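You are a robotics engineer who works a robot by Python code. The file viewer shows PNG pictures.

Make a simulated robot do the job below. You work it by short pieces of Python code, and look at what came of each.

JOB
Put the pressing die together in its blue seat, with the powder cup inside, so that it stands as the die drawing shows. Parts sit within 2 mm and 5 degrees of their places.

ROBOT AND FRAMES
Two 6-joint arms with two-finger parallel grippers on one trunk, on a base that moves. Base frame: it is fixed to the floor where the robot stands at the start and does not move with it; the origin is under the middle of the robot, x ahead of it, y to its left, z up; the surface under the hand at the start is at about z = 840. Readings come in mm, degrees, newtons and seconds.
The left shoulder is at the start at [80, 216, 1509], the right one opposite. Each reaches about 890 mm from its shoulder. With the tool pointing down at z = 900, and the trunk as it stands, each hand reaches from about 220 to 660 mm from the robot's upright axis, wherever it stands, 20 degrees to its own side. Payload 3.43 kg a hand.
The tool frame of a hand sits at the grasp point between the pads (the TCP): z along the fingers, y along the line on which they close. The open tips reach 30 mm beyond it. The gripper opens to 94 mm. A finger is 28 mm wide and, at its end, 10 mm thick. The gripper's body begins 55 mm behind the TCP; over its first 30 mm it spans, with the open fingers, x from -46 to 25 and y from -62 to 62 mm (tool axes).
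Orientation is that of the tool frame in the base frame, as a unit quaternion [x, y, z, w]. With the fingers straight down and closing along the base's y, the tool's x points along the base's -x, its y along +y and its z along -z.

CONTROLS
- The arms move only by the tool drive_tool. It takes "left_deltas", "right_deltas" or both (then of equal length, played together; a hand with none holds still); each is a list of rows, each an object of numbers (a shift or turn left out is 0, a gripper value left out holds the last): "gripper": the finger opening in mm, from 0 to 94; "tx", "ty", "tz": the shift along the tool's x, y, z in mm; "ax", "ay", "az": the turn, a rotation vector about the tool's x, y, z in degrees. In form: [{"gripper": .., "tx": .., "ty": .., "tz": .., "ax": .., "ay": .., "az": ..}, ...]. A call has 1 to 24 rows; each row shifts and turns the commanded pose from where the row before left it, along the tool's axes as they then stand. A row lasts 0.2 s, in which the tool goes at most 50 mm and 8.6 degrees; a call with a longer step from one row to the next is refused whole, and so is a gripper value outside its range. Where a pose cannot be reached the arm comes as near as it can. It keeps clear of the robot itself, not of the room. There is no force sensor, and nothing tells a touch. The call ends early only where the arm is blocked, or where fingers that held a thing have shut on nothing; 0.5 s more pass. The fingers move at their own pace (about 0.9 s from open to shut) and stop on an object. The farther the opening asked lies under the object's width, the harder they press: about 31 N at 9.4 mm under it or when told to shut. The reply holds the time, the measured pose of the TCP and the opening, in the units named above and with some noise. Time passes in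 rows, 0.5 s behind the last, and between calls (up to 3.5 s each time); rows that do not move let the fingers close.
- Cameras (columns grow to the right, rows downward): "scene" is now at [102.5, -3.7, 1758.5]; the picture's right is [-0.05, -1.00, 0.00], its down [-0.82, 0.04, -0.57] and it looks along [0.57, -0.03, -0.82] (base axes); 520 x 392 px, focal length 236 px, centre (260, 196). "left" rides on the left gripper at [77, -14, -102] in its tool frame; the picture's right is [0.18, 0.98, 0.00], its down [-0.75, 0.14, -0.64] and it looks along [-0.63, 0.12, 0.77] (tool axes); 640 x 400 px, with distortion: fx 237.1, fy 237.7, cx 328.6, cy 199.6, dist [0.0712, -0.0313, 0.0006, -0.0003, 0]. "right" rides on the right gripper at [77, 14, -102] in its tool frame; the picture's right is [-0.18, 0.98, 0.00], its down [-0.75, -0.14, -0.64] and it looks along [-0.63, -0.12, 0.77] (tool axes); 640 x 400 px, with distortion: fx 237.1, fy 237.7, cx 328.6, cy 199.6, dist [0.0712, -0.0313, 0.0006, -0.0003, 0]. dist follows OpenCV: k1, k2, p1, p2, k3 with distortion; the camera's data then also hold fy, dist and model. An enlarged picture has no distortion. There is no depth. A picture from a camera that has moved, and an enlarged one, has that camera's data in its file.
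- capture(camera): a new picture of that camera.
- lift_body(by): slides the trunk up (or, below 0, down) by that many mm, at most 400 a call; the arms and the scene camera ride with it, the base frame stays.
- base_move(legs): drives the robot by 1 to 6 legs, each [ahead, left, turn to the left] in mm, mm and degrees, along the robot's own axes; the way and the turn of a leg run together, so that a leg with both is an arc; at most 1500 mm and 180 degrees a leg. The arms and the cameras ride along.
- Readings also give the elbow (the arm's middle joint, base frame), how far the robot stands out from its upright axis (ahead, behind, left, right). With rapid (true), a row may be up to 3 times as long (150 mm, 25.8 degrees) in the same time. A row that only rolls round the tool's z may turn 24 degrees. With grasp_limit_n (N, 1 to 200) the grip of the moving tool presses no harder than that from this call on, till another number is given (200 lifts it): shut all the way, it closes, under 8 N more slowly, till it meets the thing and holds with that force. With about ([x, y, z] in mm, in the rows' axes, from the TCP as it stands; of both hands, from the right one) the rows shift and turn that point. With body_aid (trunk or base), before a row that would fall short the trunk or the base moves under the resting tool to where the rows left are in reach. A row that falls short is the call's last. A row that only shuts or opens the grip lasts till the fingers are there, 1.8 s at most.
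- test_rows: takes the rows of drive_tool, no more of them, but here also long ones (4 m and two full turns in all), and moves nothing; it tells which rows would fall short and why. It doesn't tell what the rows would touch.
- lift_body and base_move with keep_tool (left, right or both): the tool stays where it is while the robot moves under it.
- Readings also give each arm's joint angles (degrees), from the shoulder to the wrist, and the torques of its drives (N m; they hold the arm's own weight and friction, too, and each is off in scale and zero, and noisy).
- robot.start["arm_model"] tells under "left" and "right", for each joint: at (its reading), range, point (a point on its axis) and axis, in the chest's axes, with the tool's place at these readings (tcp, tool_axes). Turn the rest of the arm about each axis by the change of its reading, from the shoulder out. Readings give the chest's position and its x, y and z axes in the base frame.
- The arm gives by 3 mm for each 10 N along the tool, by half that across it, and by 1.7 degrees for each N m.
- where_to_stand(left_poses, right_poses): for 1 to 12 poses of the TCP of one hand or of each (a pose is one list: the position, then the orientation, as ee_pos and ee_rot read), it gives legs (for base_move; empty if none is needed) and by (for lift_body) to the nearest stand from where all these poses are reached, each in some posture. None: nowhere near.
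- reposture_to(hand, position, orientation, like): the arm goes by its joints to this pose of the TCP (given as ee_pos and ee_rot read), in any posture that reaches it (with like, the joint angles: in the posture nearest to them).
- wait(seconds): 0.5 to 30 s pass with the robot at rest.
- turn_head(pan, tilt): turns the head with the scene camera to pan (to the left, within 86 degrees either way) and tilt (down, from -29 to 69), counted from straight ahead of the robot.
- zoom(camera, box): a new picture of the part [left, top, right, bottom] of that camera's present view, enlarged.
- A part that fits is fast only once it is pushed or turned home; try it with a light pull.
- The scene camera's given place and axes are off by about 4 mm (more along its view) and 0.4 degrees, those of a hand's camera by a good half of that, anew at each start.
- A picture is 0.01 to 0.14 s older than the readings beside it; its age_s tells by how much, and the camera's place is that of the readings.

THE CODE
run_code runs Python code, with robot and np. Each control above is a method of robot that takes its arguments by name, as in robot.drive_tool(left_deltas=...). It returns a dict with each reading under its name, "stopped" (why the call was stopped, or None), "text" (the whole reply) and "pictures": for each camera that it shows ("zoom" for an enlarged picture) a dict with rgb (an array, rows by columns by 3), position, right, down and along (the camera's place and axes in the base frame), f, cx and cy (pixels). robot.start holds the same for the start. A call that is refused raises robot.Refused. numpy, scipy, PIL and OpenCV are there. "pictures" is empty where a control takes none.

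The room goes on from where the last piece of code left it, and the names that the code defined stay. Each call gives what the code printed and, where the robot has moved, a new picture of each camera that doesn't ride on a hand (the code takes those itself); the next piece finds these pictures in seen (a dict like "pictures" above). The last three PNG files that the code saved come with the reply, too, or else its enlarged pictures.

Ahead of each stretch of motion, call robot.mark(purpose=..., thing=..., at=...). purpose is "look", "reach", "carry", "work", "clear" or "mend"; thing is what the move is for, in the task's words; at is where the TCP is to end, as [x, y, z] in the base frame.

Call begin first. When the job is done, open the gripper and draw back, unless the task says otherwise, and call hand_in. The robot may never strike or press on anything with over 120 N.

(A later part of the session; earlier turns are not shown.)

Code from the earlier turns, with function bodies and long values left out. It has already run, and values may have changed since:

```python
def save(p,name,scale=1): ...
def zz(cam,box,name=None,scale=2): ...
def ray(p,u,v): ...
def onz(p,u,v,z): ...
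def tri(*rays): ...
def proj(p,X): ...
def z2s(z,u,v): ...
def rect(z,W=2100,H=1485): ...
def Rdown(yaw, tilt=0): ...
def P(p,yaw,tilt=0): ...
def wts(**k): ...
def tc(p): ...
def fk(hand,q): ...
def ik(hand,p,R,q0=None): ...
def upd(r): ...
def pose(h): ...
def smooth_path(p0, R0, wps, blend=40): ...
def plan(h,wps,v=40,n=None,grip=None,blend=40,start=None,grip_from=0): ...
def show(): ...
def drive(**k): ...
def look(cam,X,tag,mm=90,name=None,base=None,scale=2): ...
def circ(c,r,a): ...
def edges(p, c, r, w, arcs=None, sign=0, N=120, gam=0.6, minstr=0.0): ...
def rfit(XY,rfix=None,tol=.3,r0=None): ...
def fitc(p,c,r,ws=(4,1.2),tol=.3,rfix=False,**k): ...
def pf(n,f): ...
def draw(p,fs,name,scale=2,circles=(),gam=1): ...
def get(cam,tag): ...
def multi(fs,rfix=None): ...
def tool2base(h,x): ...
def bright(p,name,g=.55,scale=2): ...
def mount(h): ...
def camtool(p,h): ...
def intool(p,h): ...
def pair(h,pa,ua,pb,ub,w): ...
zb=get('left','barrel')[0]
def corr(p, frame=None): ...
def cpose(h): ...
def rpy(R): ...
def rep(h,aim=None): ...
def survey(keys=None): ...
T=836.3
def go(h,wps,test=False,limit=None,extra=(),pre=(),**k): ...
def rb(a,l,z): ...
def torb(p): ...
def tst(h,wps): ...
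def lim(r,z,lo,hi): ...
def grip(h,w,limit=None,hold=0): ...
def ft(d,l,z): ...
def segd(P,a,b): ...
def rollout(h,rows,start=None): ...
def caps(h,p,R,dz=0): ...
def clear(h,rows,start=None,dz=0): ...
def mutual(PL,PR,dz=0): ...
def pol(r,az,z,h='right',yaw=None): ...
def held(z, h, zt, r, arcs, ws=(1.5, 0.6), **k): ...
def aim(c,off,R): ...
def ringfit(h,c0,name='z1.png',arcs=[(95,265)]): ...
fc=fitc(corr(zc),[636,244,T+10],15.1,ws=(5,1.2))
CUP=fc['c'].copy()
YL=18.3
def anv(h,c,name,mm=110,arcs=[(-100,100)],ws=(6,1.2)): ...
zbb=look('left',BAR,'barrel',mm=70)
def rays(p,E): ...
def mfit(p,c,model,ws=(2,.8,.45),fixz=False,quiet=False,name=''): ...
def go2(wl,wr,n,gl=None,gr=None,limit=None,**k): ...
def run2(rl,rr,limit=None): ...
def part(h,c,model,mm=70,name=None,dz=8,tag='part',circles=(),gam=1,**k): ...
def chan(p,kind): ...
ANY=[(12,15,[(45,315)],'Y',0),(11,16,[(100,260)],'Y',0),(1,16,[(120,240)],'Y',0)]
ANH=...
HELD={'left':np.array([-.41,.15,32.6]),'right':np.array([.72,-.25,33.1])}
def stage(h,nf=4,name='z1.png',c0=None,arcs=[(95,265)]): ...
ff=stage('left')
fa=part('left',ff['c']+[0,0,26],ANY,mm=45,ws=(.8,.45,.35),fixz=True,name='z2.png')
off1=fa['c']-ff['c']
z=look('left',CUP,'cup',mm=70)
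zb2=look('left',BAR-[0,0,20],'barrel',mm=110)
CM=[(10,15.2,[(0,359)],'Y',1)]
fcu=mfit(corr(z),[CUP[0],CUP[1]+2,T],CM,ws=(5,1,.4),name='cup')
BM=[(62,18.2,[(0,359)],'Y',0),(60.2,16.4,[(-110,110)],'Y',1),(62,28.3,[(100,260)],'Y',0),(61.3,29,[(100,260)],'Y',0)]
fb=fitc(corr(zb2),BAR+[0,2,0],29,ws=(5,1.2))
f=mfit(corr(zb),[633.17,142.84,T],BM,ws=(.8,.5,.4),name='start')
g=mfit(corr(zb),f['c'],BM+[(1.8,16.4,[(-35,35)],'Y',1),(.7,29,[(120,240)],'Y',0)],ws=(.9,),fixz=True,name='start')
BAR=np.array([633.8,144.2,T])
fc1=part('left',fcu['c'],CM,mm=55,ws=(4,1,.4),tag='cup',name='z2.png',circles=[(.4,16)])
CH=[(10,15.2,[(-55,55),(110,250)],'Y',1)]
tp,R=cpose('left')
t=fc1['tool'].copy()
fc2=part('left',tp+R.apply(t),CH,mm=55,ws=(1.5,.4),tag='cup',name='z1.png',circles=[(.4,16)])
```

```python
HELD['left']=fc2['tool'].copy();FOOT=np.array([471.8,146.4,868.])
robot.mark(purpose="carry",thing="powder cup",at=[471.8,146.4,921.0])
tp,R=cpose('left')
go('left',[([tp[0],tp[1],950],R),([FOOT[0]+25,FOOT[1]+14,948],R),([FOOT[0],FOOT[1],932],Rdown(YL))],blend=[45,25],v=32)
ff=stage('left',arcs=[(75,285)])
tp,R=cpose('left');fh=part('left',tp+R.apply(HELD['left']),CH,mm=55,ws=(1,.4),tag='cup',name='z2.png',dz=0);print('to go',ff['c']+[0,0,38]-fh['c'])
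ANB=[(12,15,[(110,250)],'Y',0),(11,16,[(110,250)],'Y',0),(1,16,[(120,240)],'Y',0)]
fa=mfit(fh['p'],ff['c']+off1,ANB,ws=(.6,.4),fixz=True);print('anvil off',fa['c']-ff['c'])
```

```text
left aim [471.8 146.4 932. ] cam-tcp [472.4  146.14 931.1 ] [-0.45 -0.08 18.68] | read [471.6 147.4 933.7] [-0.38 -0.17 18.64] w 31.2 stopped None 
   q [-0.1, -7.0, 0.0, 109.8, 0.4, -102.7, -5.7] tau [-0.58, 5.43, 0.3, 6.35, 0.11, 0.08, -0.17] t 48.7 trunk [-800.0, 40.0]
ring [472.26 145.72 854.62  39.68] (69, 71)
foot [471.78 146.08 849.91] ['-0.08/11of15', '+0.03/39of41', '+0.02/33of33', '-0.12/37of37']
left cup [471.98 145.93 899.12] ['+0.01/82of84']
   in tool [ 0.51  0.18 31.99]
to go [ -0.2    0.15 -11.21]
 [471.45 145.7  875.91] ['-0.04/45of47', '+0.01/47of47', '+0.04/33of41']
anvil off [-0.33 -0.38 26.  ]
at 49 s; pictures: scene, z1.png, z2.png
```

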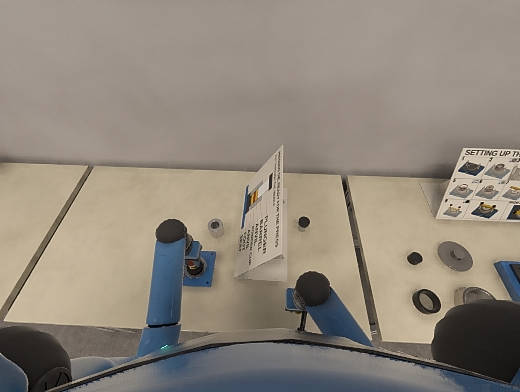

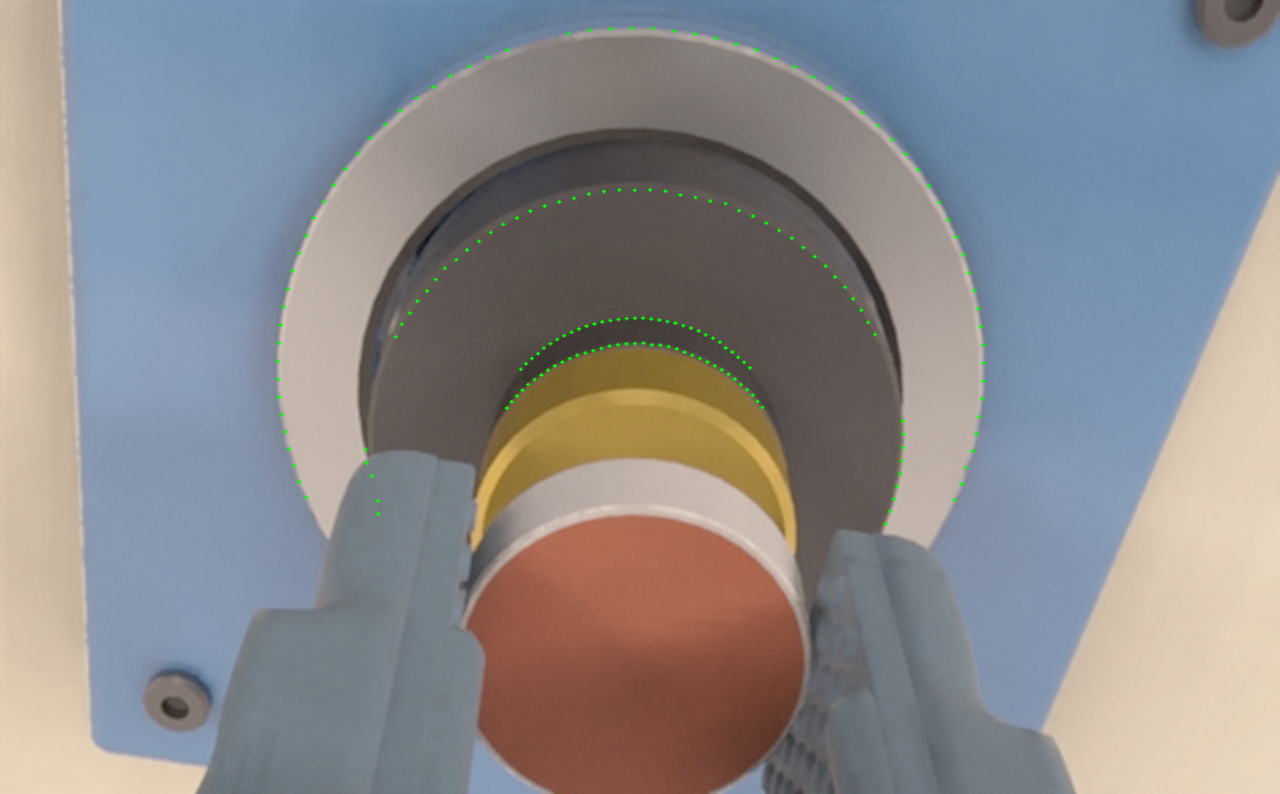

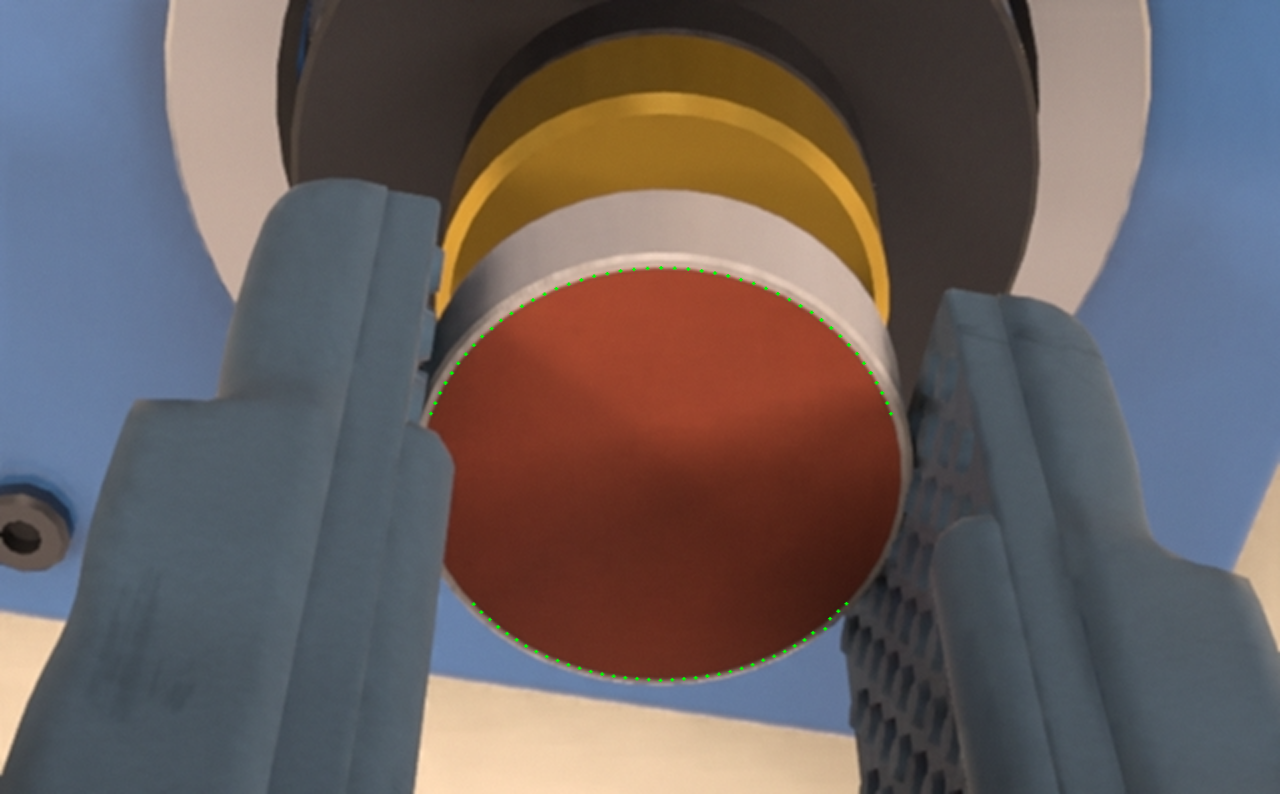

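```python
def togo(h,model,top,nf=3,off=(0,0,0),fixz=True):
    ff=stage(h,nf=nf,arcs=[(80,280)]);tp,R=cpose(h)
    fh=part(h,tp+R.apply(HELD[h]),model,mm=50,ws=(.7,.4),tag='held',name='z2.png',dz=0,fixz=fixz,gam=.8)
    d=ff['c']+[0,0,top]+np.array(off)-fh['c'];print('to go',d,' ring-foot',ff['c']-ff['ring'][:3]);return d,ff,fh
tp,R=cpose('left');d=ff['c']+[-.12,-.15,38+2]-fh['c']
go('left',[(tp+d,R)],n=3)
d,ff,fh=togo('left',CH,38,off=(-.12,-.15,0))
fa=mfit(fh['p'],ff['c']+off1,ANB[1:],ws=(.6,.4),fixz=True);print('anvil off',fa['c']-ff['c'])
```

```text
left aim [472.08 146.14 921.89] cam-tcp [470.47 145.89 922.93] [-0.49 -0.11 18.68] | read [471.  145.9 923.5] [-0.38 -0.17 18.64] w 31.2 stopped None 
   q [-0.1, -7.4, 0.0, 108.4, 0.4, -101.0, -5.7] tau [-0.71, 5.12, 0.2, 6.61, 0.09, 0.08, -0.13] t 49.6 trunk [-800.0, 40.0]
ring [471.13 145.79 855.35  39.84] (67, 67)
foot [470.6  146.16 850.52] ['-0.04/9of14', '+0.01/40of41', '-0.01/33of33']
left held [470.18 145.73 890.7 ] ['+0.03/84of84']
   in tool [ 0.38  0.22 32.23]
to go [ 0.29  0.28 -2.18]  ring-foot [-0.53  0.37 -4.84]
 [470.27 145.78 876.52] ['+0.00/47of47', '-0.01/35of41']
anvil off [-0.33 -0.38 26.  ]
at 50 s; pictures: scene, z1.png, z2.png
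```

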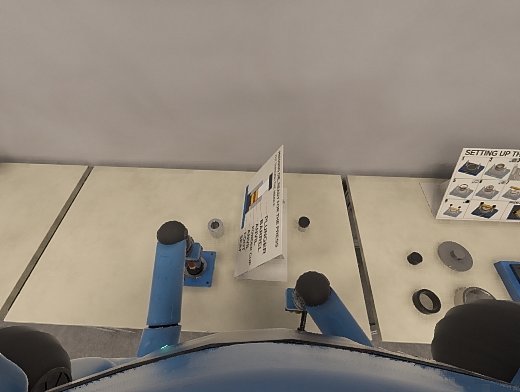

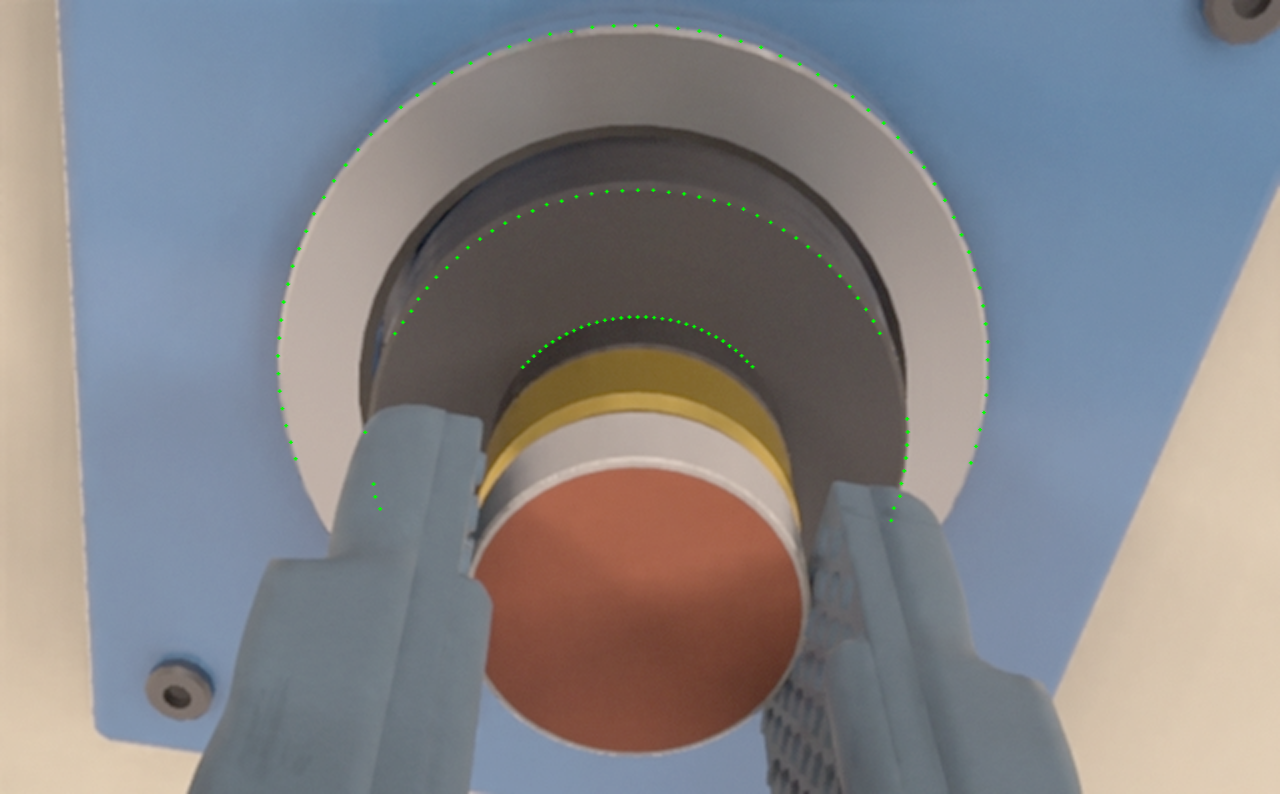

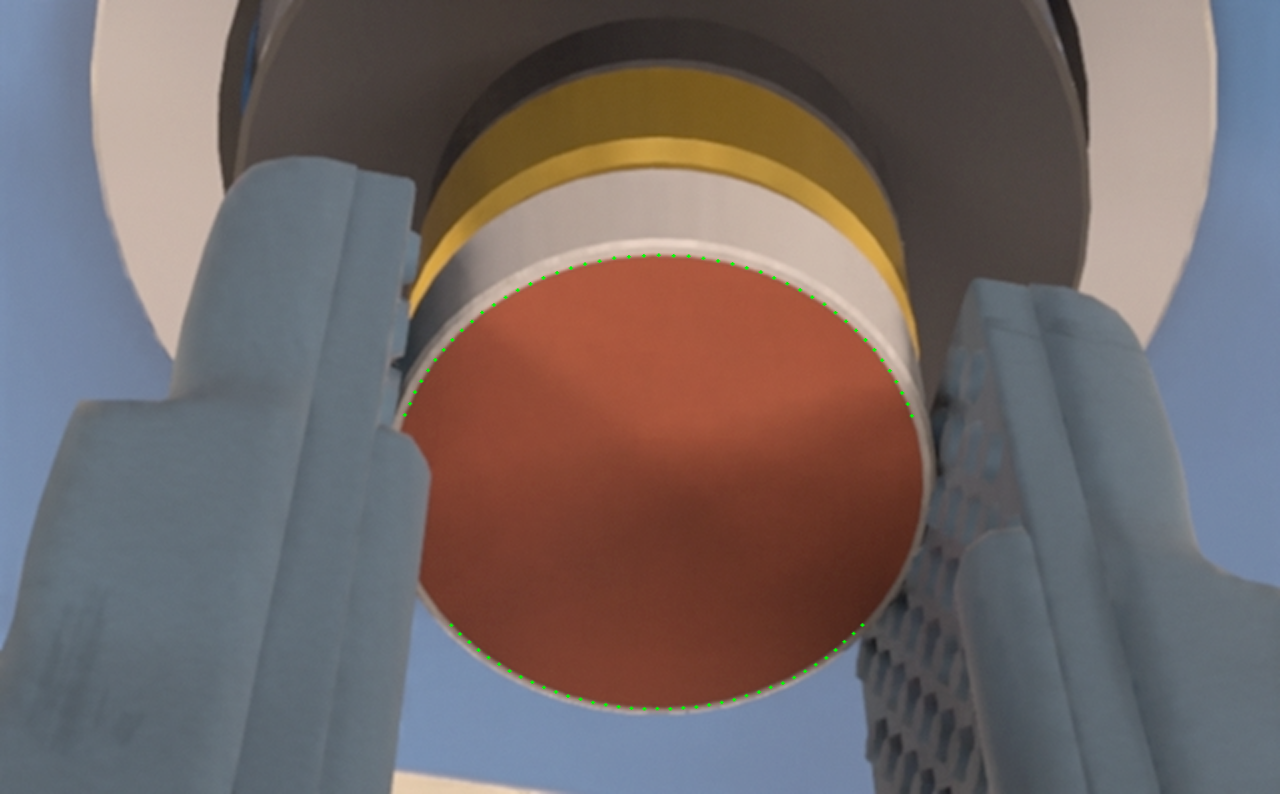

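```python
tp,R=cpose('left')
go('left',[(tp+d+[0,0,-.2],R)],n=2)
d,ff,fh=togo('left',CH,38,off=(-.12,-.15,0))
assert np.linalg.norm(d[:2])<.6 and d[2]>-.7
tp,R=cpose('left');robot.mark(purpose="clear",thing="powder cup",at=[float(x) for x in tp])
grip('left',46)
ff=stage('left',nf=3,arcs=[(80,280)]);fc=part('left',ff['c']+[0,0,38],CM,mm=50,ws=(1.2,.4),fixz=True,name='z2.png',dz=0);off2=fc['c']-ff['c'];print('cup off',off2)
fa=mfit(fc['p'],ff['c']+off1,ANB[1:],ws=(.5,.35),fixz=True);print('anvil off',fa['c']-ff['c'])
```

```text
left aim [470.76 146.17 920.55] cam-tcp [470.15 145.   921.26] [-0.42 -0.04 18.63] | read [470.6 145.7 921.5] [-0.38 -0.17 18.64] w 31.2 stopped None 
   q [-0.1, -7.4, 0.0, 108.2, 0.4, -100.7, -5.7] tau [-1.07, 5.49, 0.35, 5.66, 0.07, 0.33, -0.06] t 50.2 trunk [-800.0, 40.0]
ring [471.36 145.19 855.72  39.93] (67, 67)
foot [470.94 145.62 850.57] ['-0.05/10of15', '+0.01/41of41', '-0.02/33of33']
left held [469.83 144.86 889.02] ['+0.03/84of84']
   in tool [ 0.37  0.2  32.23]
to go [ 0.99  0.61 -0.45]  ring-foot [-0.42  0.43 -5.16]
Traceback (most recent call last):
  File "code45", line 5, in <module>
    assert np.linalg.norm(d[:2])<.6 and d[2]>-.7
           ^^^^^^^^^^^^^^^^^^^^^^^^^^^^^^^^^^^^^
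AssertionError
at 50 s; pictures: scene, z1.png, z2.png
```

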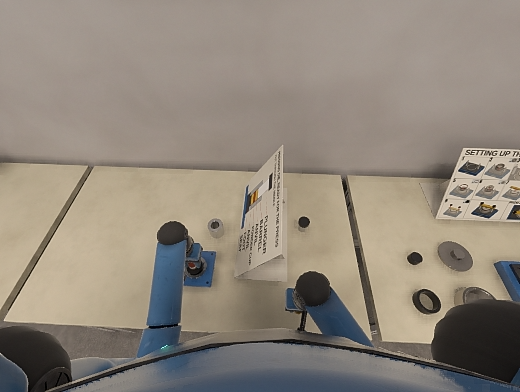

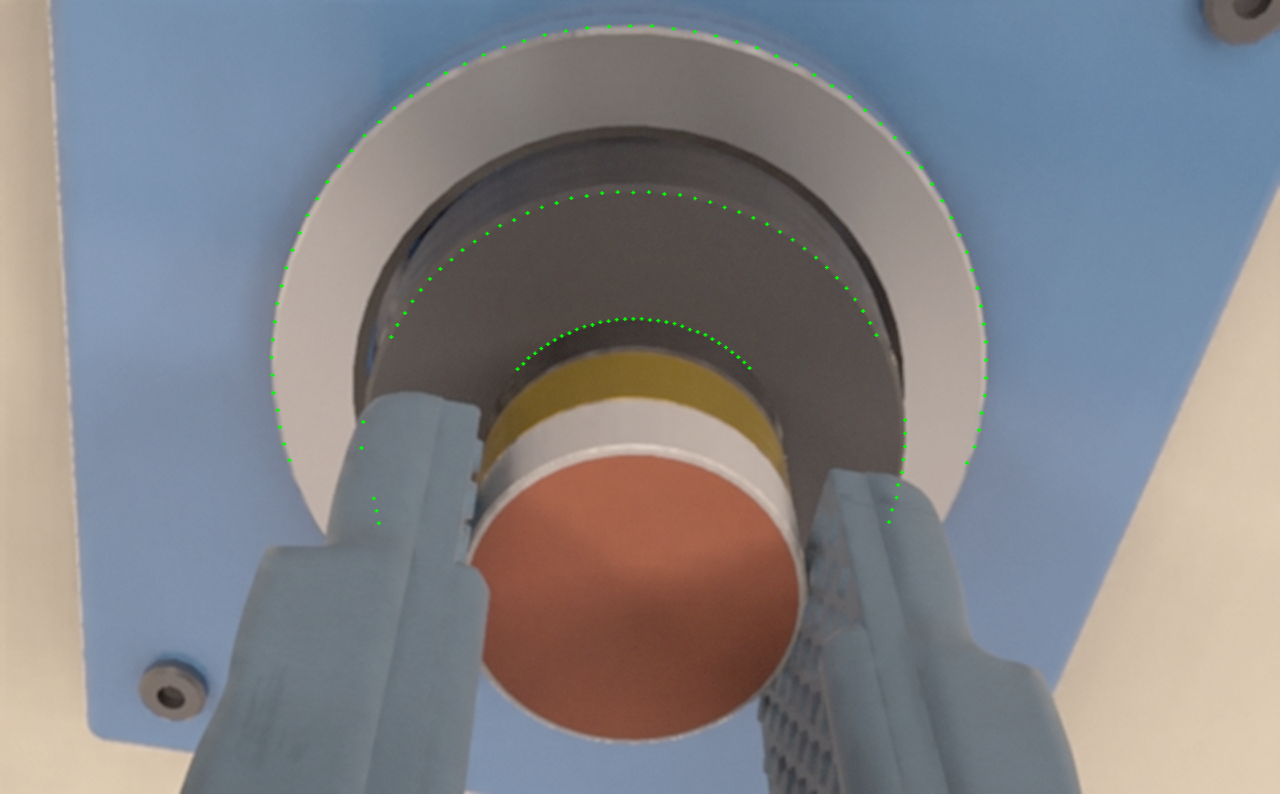

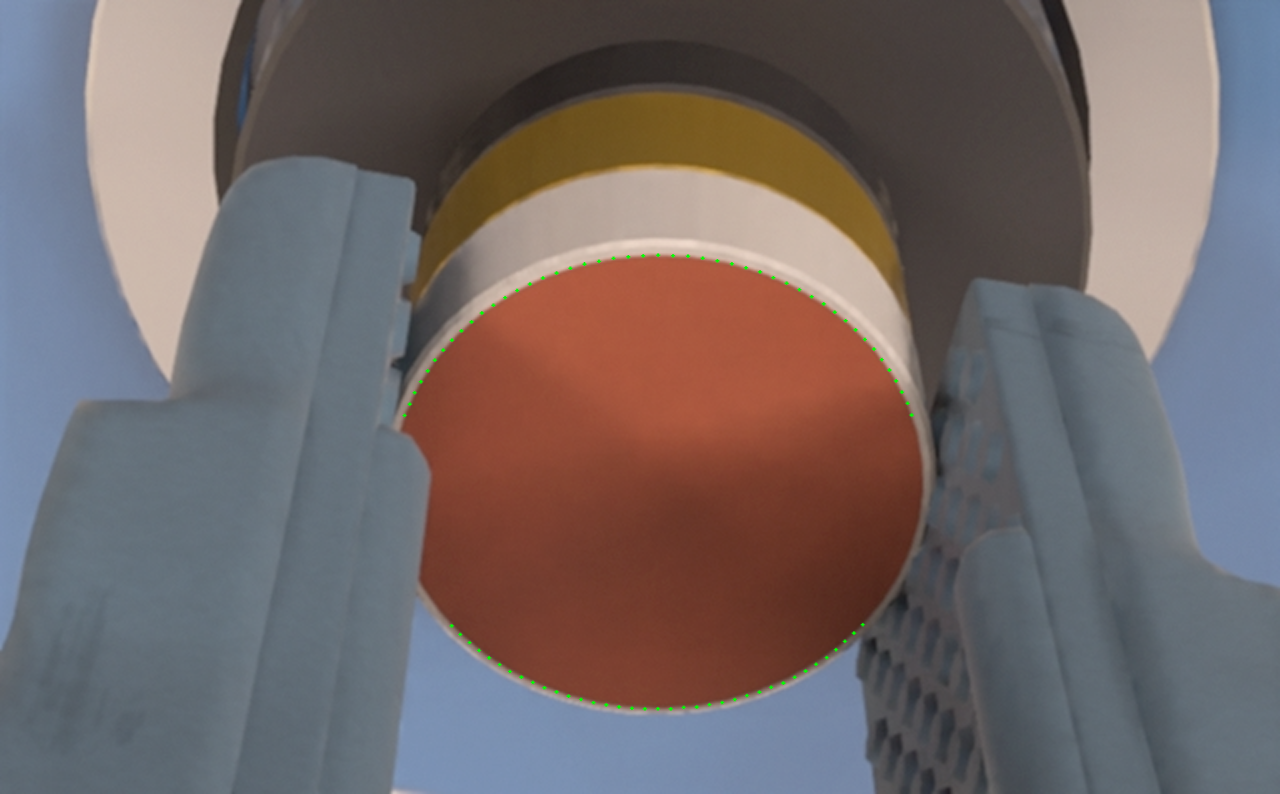

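```python
tp,R=cpose('left')
go('left',[(tp+[d[0],d[1],-.3],R)],n=1)
d,ff,fh=togo('left',CH,38,off=(-.12,-.15,0))
fa=mfit(fh['p'],ff['c']+off1,ANB[1:],ws=(.5,.35),fixz=True);print('anvil off',fa['c']-ff['c'])
```

```text
left aim [471.14 145.61 920.96] cam-tcp [471.69 146.2  920.75] [-0.44 -0.04 18.73] | read [471.9 148.  921.9] [-0.38 -0.17 18.64] w 31.2 stopped None 
   q [-0.2, -7.1, 0.0, 107.9, 0.4, -100.8, -5.7] tau [-0.62, 5.44, 0.05, 6.39, 0.16, 0.15, -0.11] t 50.8 trunk [-800.0, 40.0]
ring [471.66 145.87 855.32  39.83] (66, 67)
foot [471.23 146.29 850.15] ['-0.05/8of11', '+0.01/40of41', '-0.01/33of33']
left held [471.37 146.05 888.52] ['+0.03/84of84']
   in tool [ 0.37  0.21 32.23]
to go [-0.27  0.08 -0.37]  ring-foot [-0.43  0.42 -5.17]
 [470.94 145.93 876.15] ['-0.01/47of47', '+0.00/34of41']
anvil off [-0.28 -0.36 26.  ]
at 51 s; pictures: scene, z1.png, z2.png
```

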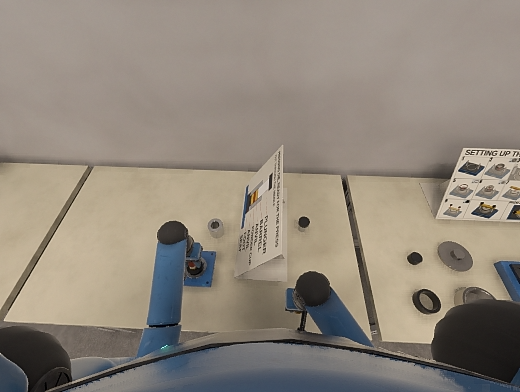

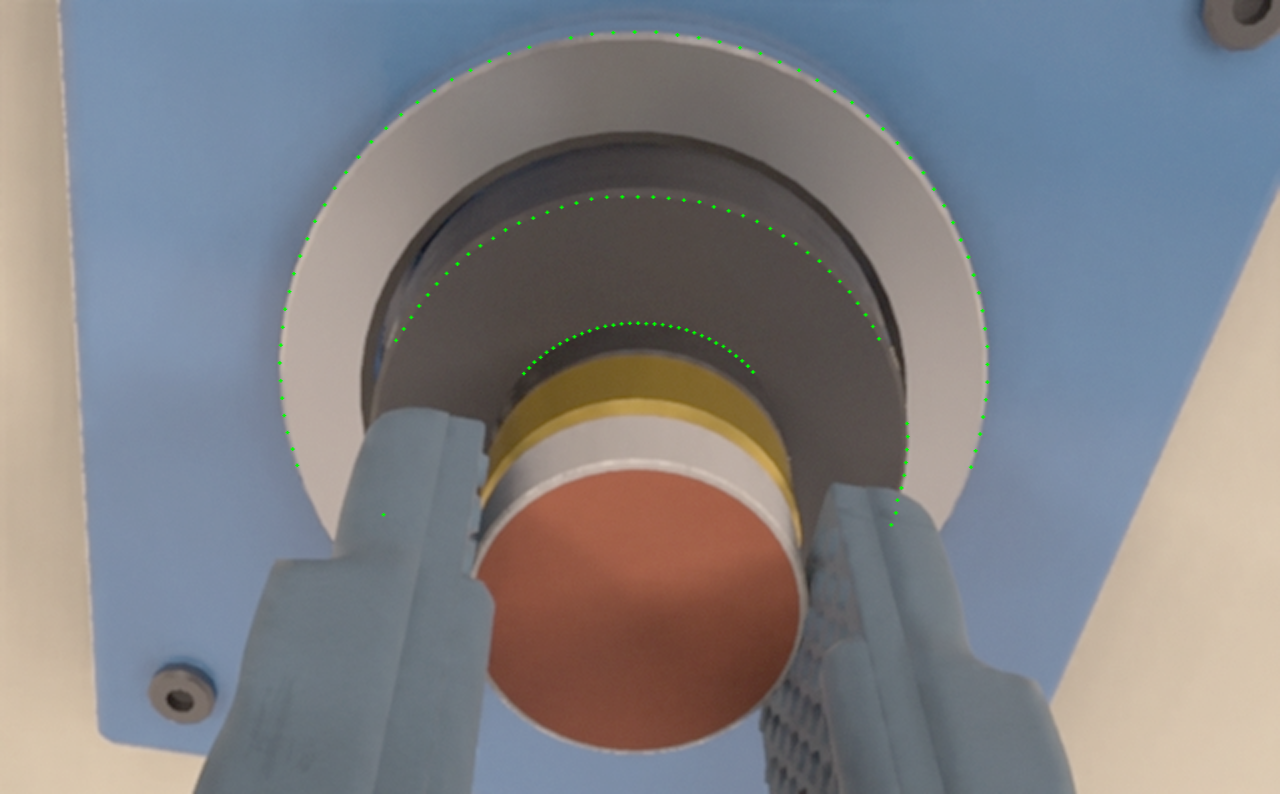

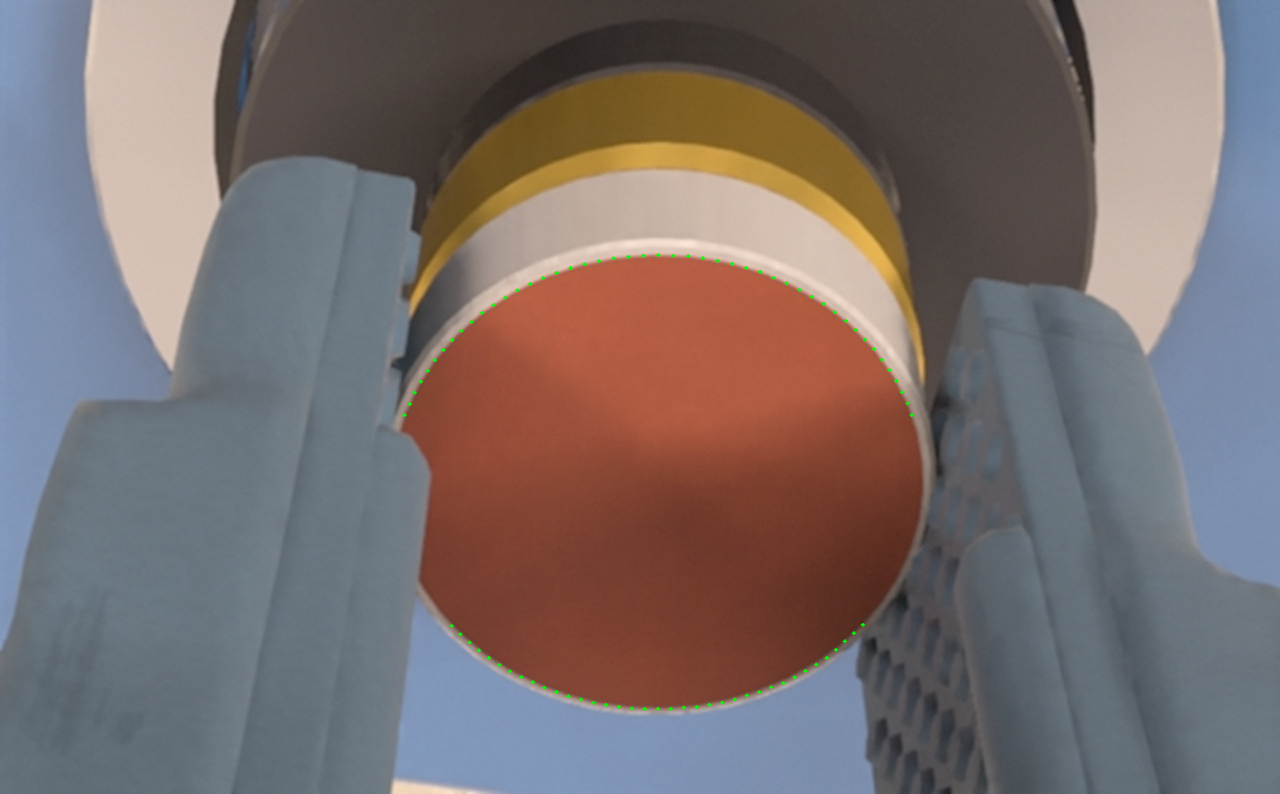

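```python
tp,R=cpose('left');robot.mark(purpose="clear",thing="powder cup",at=[float(x) for x in tp])
grip('left',46)
ff=stage('left',nf=3,arcs=[(80,280)]);fc=part('left',ff['c']+[0,0,38],CM,mm=50,ws=(1.2,.4),fixz=True,name='z2.png',dz=0);off2=fc['c']-ff['c'];print('cup off',off2)
print(mfit(fc['p'],fc['c'],CM,ws=(.4,))['c']-ff['c'])
fa=mfit(fc['p'],ff['c']+off1,ANB[1:],ws=(.5,.35),fixz=True);print('anvil off',fa['c']-ff['c'])
tp,R=cpose('left')
LW=pol(370,40,965,'left',yaw=YL)
rl=plan('left',[([tp[0],tp[1],962],Rdown(YL)),LW],start=cpose('left'),blend=25,v=40,grip=78,grip_from=2)
wr=[pol(185,55,962,yaw=18),pol(310,57.5,960,yaw=18),pol(410,55,960,yaw=18),([FOOT[0]+8,FOOT[1]-25,958],Rdown(18)),([FOOT[0]+1.2,FOOT[1]+.5,943],Rdown(18))]
rr=[{}]*2+plan('right',wr,start=cpose('right'),blend=[50,50,50,15],v=38)
rl=rl+[{}]*(len(rr)-len(rl))
print(len(rr),clear('right',rr),mutual(rollout('left',rl),rollout('right',rr)));print([p.round().tolist() for p,_ in rollout('left',rl)][:5],[p.round().tolist() for p,_ in rollout('right',rr)][-5:])
print(robot.test_rows(left_deltas=rl,right_deltas=rr)['text'])
```

```text
left aim None cam-tcp [471.9  146.2  920.46] [-0.44 -0.05 18.73] | read [472.1 148.  921.6] [-0.38 -0.17 18.64] w 46.0 stopped None 
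   q [-0.2, -7.1, 0.0, 107.9, 0.4, -100.7, -5.7] tau [-0.47, 5.15, 0.02, 6.43, 0.14, 0.03, -0.09] t 51.6 trunk [-800.0, 40.0]
ring [471.34 145.66 855.47  39.87] (65, 67)
foot [470.98 146.15 849.95] ['-0.03/10of12', '+0.02/41of41', '-0.02/33of33']
left part [471.66 146.1  887.95] ['+0.06/120of120']
   in tool [ 0.29  0.24 32.51]
cup off [ 0.68 -0.05 38.  ]
 [471.41 145.97 888.4 ] ['-0.00/120of120']
[ 0.43 -0.19 38.46]
 [470.71 145.79 875.95] ['-0.00/47of47', '+0.00/35of41']
anvil off [-0.26 -0.36 26.  ]
16 [67, 67, 69, 75, 81, 80, 71, 57, 48, 43, 41, 53, 74, 77, 83, 86] [223, 225, 230, 217, 184, 159, 138, 120, 103, 88, 79, 79, 87, 86, 82, 80]
[[472.0, 146.0, 931.0], [470.0, 149.0, 953.0], [456.0, 173.0, 962.0], [437.0, 206.0, 963.0], [418.0, 238.0, 963.0]] [[452.0, 58.0, 959.0], [467.0, 92.0, 959.0], [478.0, 122.0, 956.0], [475.0, 140.0, 947.0], [473.0, 147.0, 943.0]]
every row is in reach
at 52 s; pictures: scene, z1.png, z2.png
```

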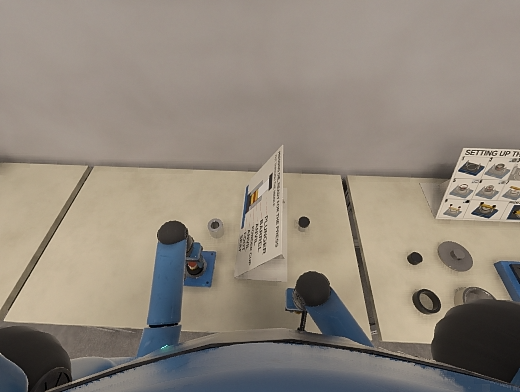

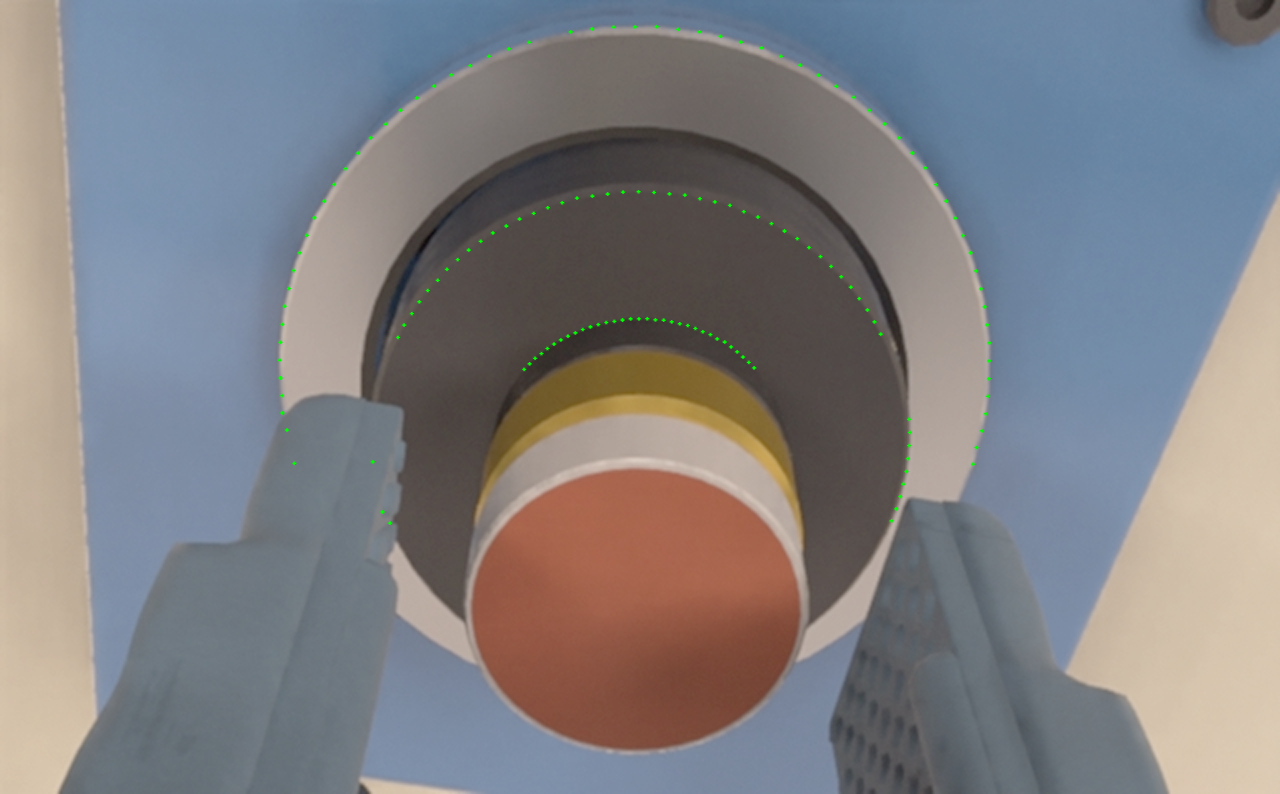

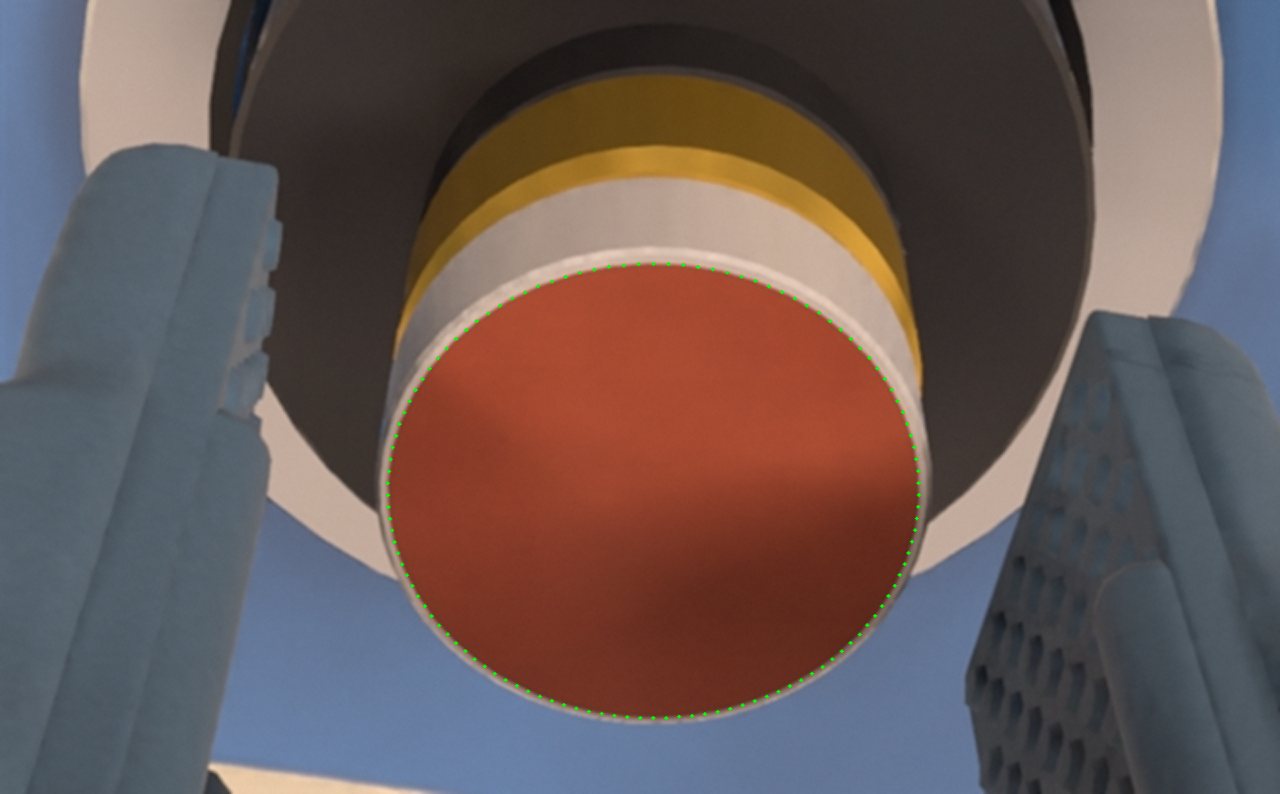

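```python
robot.mark(purpose="carry",thing="upper anvil",at=[473.0,146.8,931.6])
run2(rl,rr)
d,ff,fh=togo('right',ANH,48,off=(.1,-.1,0))
CB=[(10,15.2,[(105,255)],'Y',1)]
fc=mfit(fh['p'],ff['c']+off2,CB,ws=(1,.4),fixz=True);print('cup off',fc['c']-ff['c'])
fa=mfit(ff['p'],ff['c']+off1,ANB[1:],ws=(.5,.35),fixz=True);print('anvil off',fa['c']-ff['c'])
```

```text
left aim None cam-tcp [348.18 359.74 967.13] [ 0.1  -0.   18.19] | read [348.6 360.1 967.6] [-0.02 -0.11 18.06] w 78.0 stopped None 
   q [40.3, 3.9, 0.0, 104.3, 0.0, -108.0, -46.7] tau [-0.71, 8.13, 0.16, 6.19, 0.12, 0.01, -0.12] t 55.2 trunk [-800.0, 40.0]
right aim None cam-tcp [475.05 148.48 941.89] [-0.12  0.03 17.98] | read [473.7 148.7 943. ] [-0.13 -0.1  18.19] w 31.0 stopped None 
   q [-53.9, 30.0, 0.0, 62.0, -0.1, -92.1, 60.3] tau [0.18, 16.55, -0.39, 7.69, 0.03, 0.04, 0.04] t 55.2 trunk [-800.0, 40.0]
ring [473.11 145.58 855.61  39.92] (67, 67)
foot [472.69 146.11 850.31] ['-0.03/11of15', '+0.01/41of41', '-0.02/33of33']
right held [474.61 148.05 908.79] ['-0.03/62of65', '-0.01/40of43', '+0.00/37of37', '-0.14/33of33']
   in tool [ 0.54 -0.21 33.1 ]
to go [ -1.82  -2.04 -10.49]  ring-foot [-0.42  0.53 -5.3 ]
 [473.29 146.07 888.31] ['+0.00/51of51']
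cup off [ 0.6  -0.04 38.  ]
 [472.4  145.77 876.31] ['-0.03/47of47', '+0.07/35of41']
anvil off [-0.29 -0.34 26.  ]
at 55 s; pictures: scene, z1.png, z2.png
```

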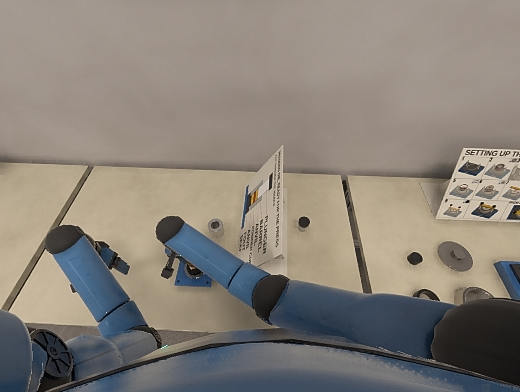

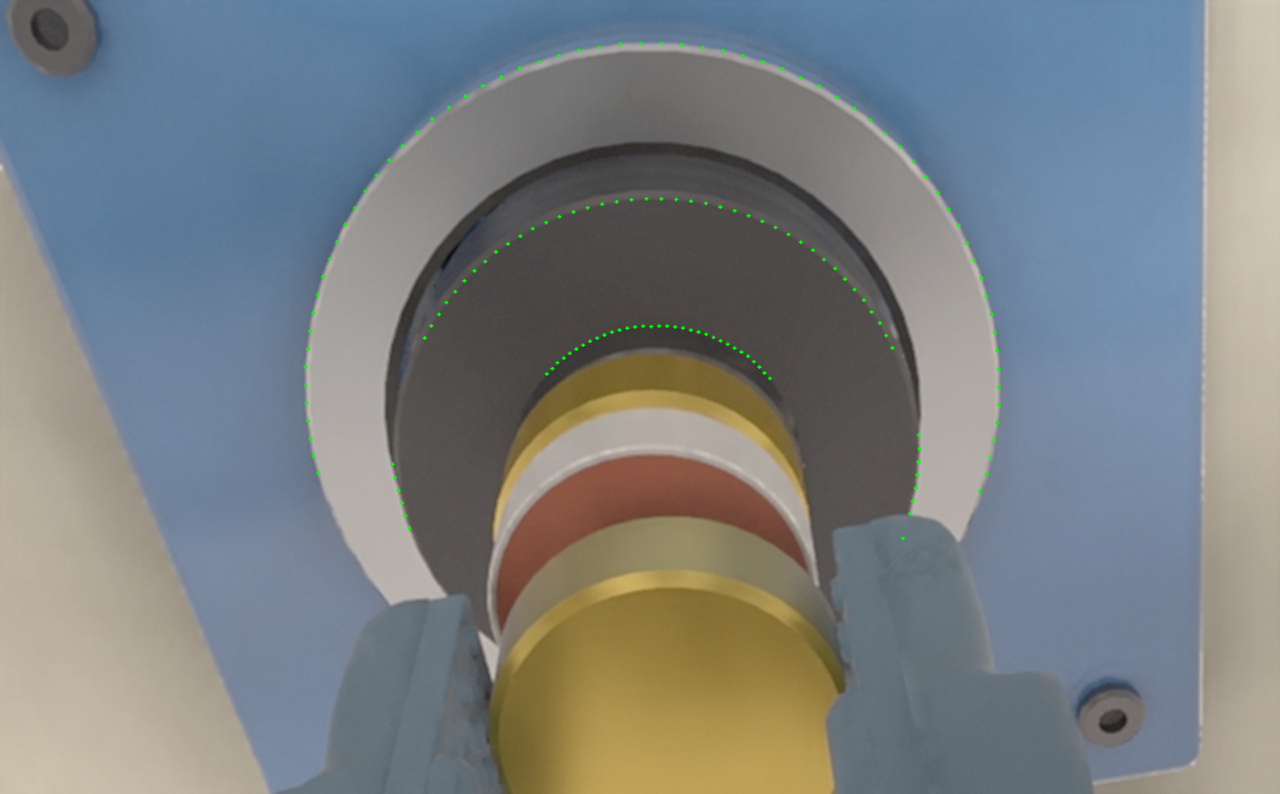

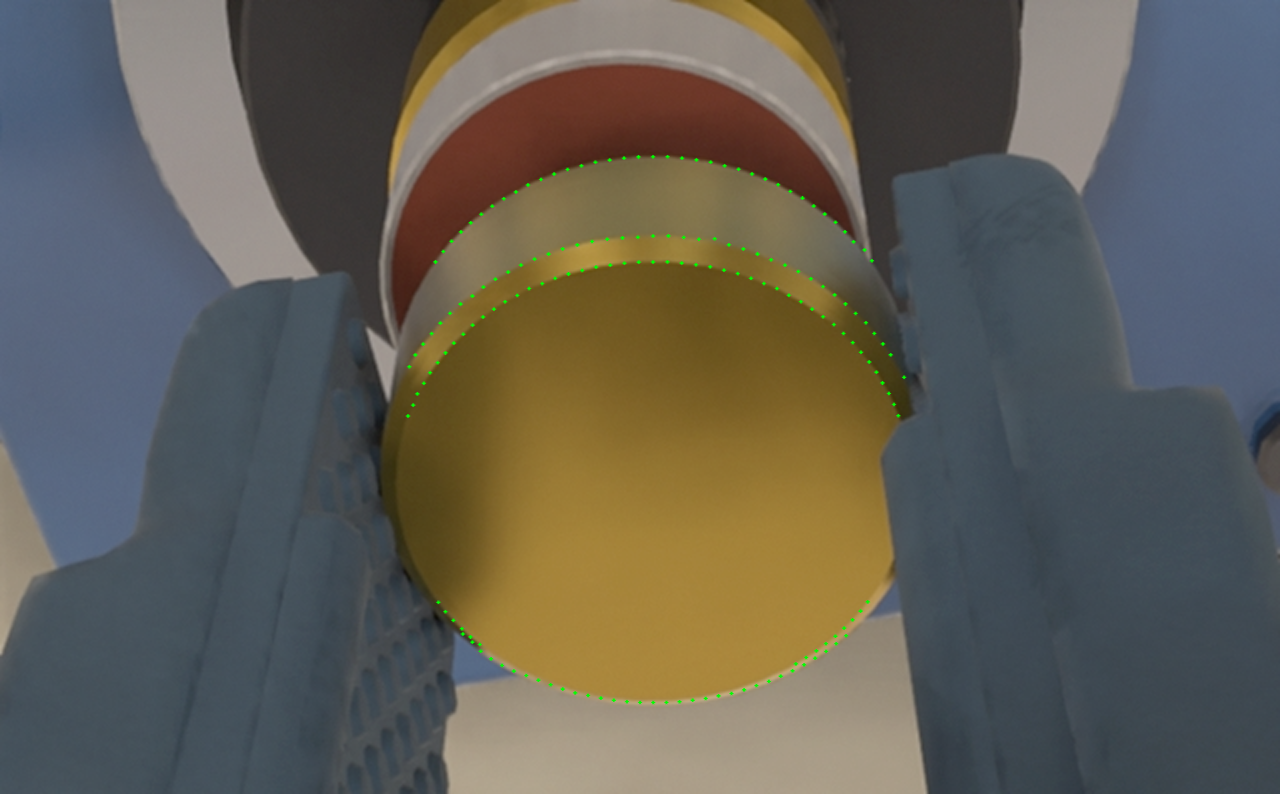

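```python
tp,R=cpose('right')
go('right',[(tp+d+[0,0,5],R),(tp+d+[0,0,1.2],R)],n=3)
d,ff,fh=togo('right',ANH,48,off=(.1,-.1,0))
```

```text
right aim [473.23 146.45 932.61] cam-tcp [472.47 146.09 933.55] [-0.    0.04 17.99] | read [471.8 146.5 932.2] [-0.11  0.02 18.19] w 31.0 stopped None 
   q [-54.1, 29.7, 0.0, 60.8, -0.1, -90.5, 60.4] tau [0.76, 15.66, 0.04, 8.54, -0.02, 0.1, -0.02] t 56.2 trunk [-800.0, 40.0]
ring [472.17 144.92 856.77  40.17] (66, 67)
foot [471.72 145.43 851.6 ] ['-0.04/8of15', '+0.01/40of41', '-0.01/33of33']
right held [472.01 145.7  900.45] ['-0.03/56of65', '-0.00/42of43', '+0.18/29of37', '-0.02/31of33']
   in tool [ 0.54 -0.23 33.1 ]
to go [-0.19 -0.37 -0.84]  ring-foot [-0.46  0.51 -5.16]
at 56 s; pictures: scene, z1.png, z2.png
```

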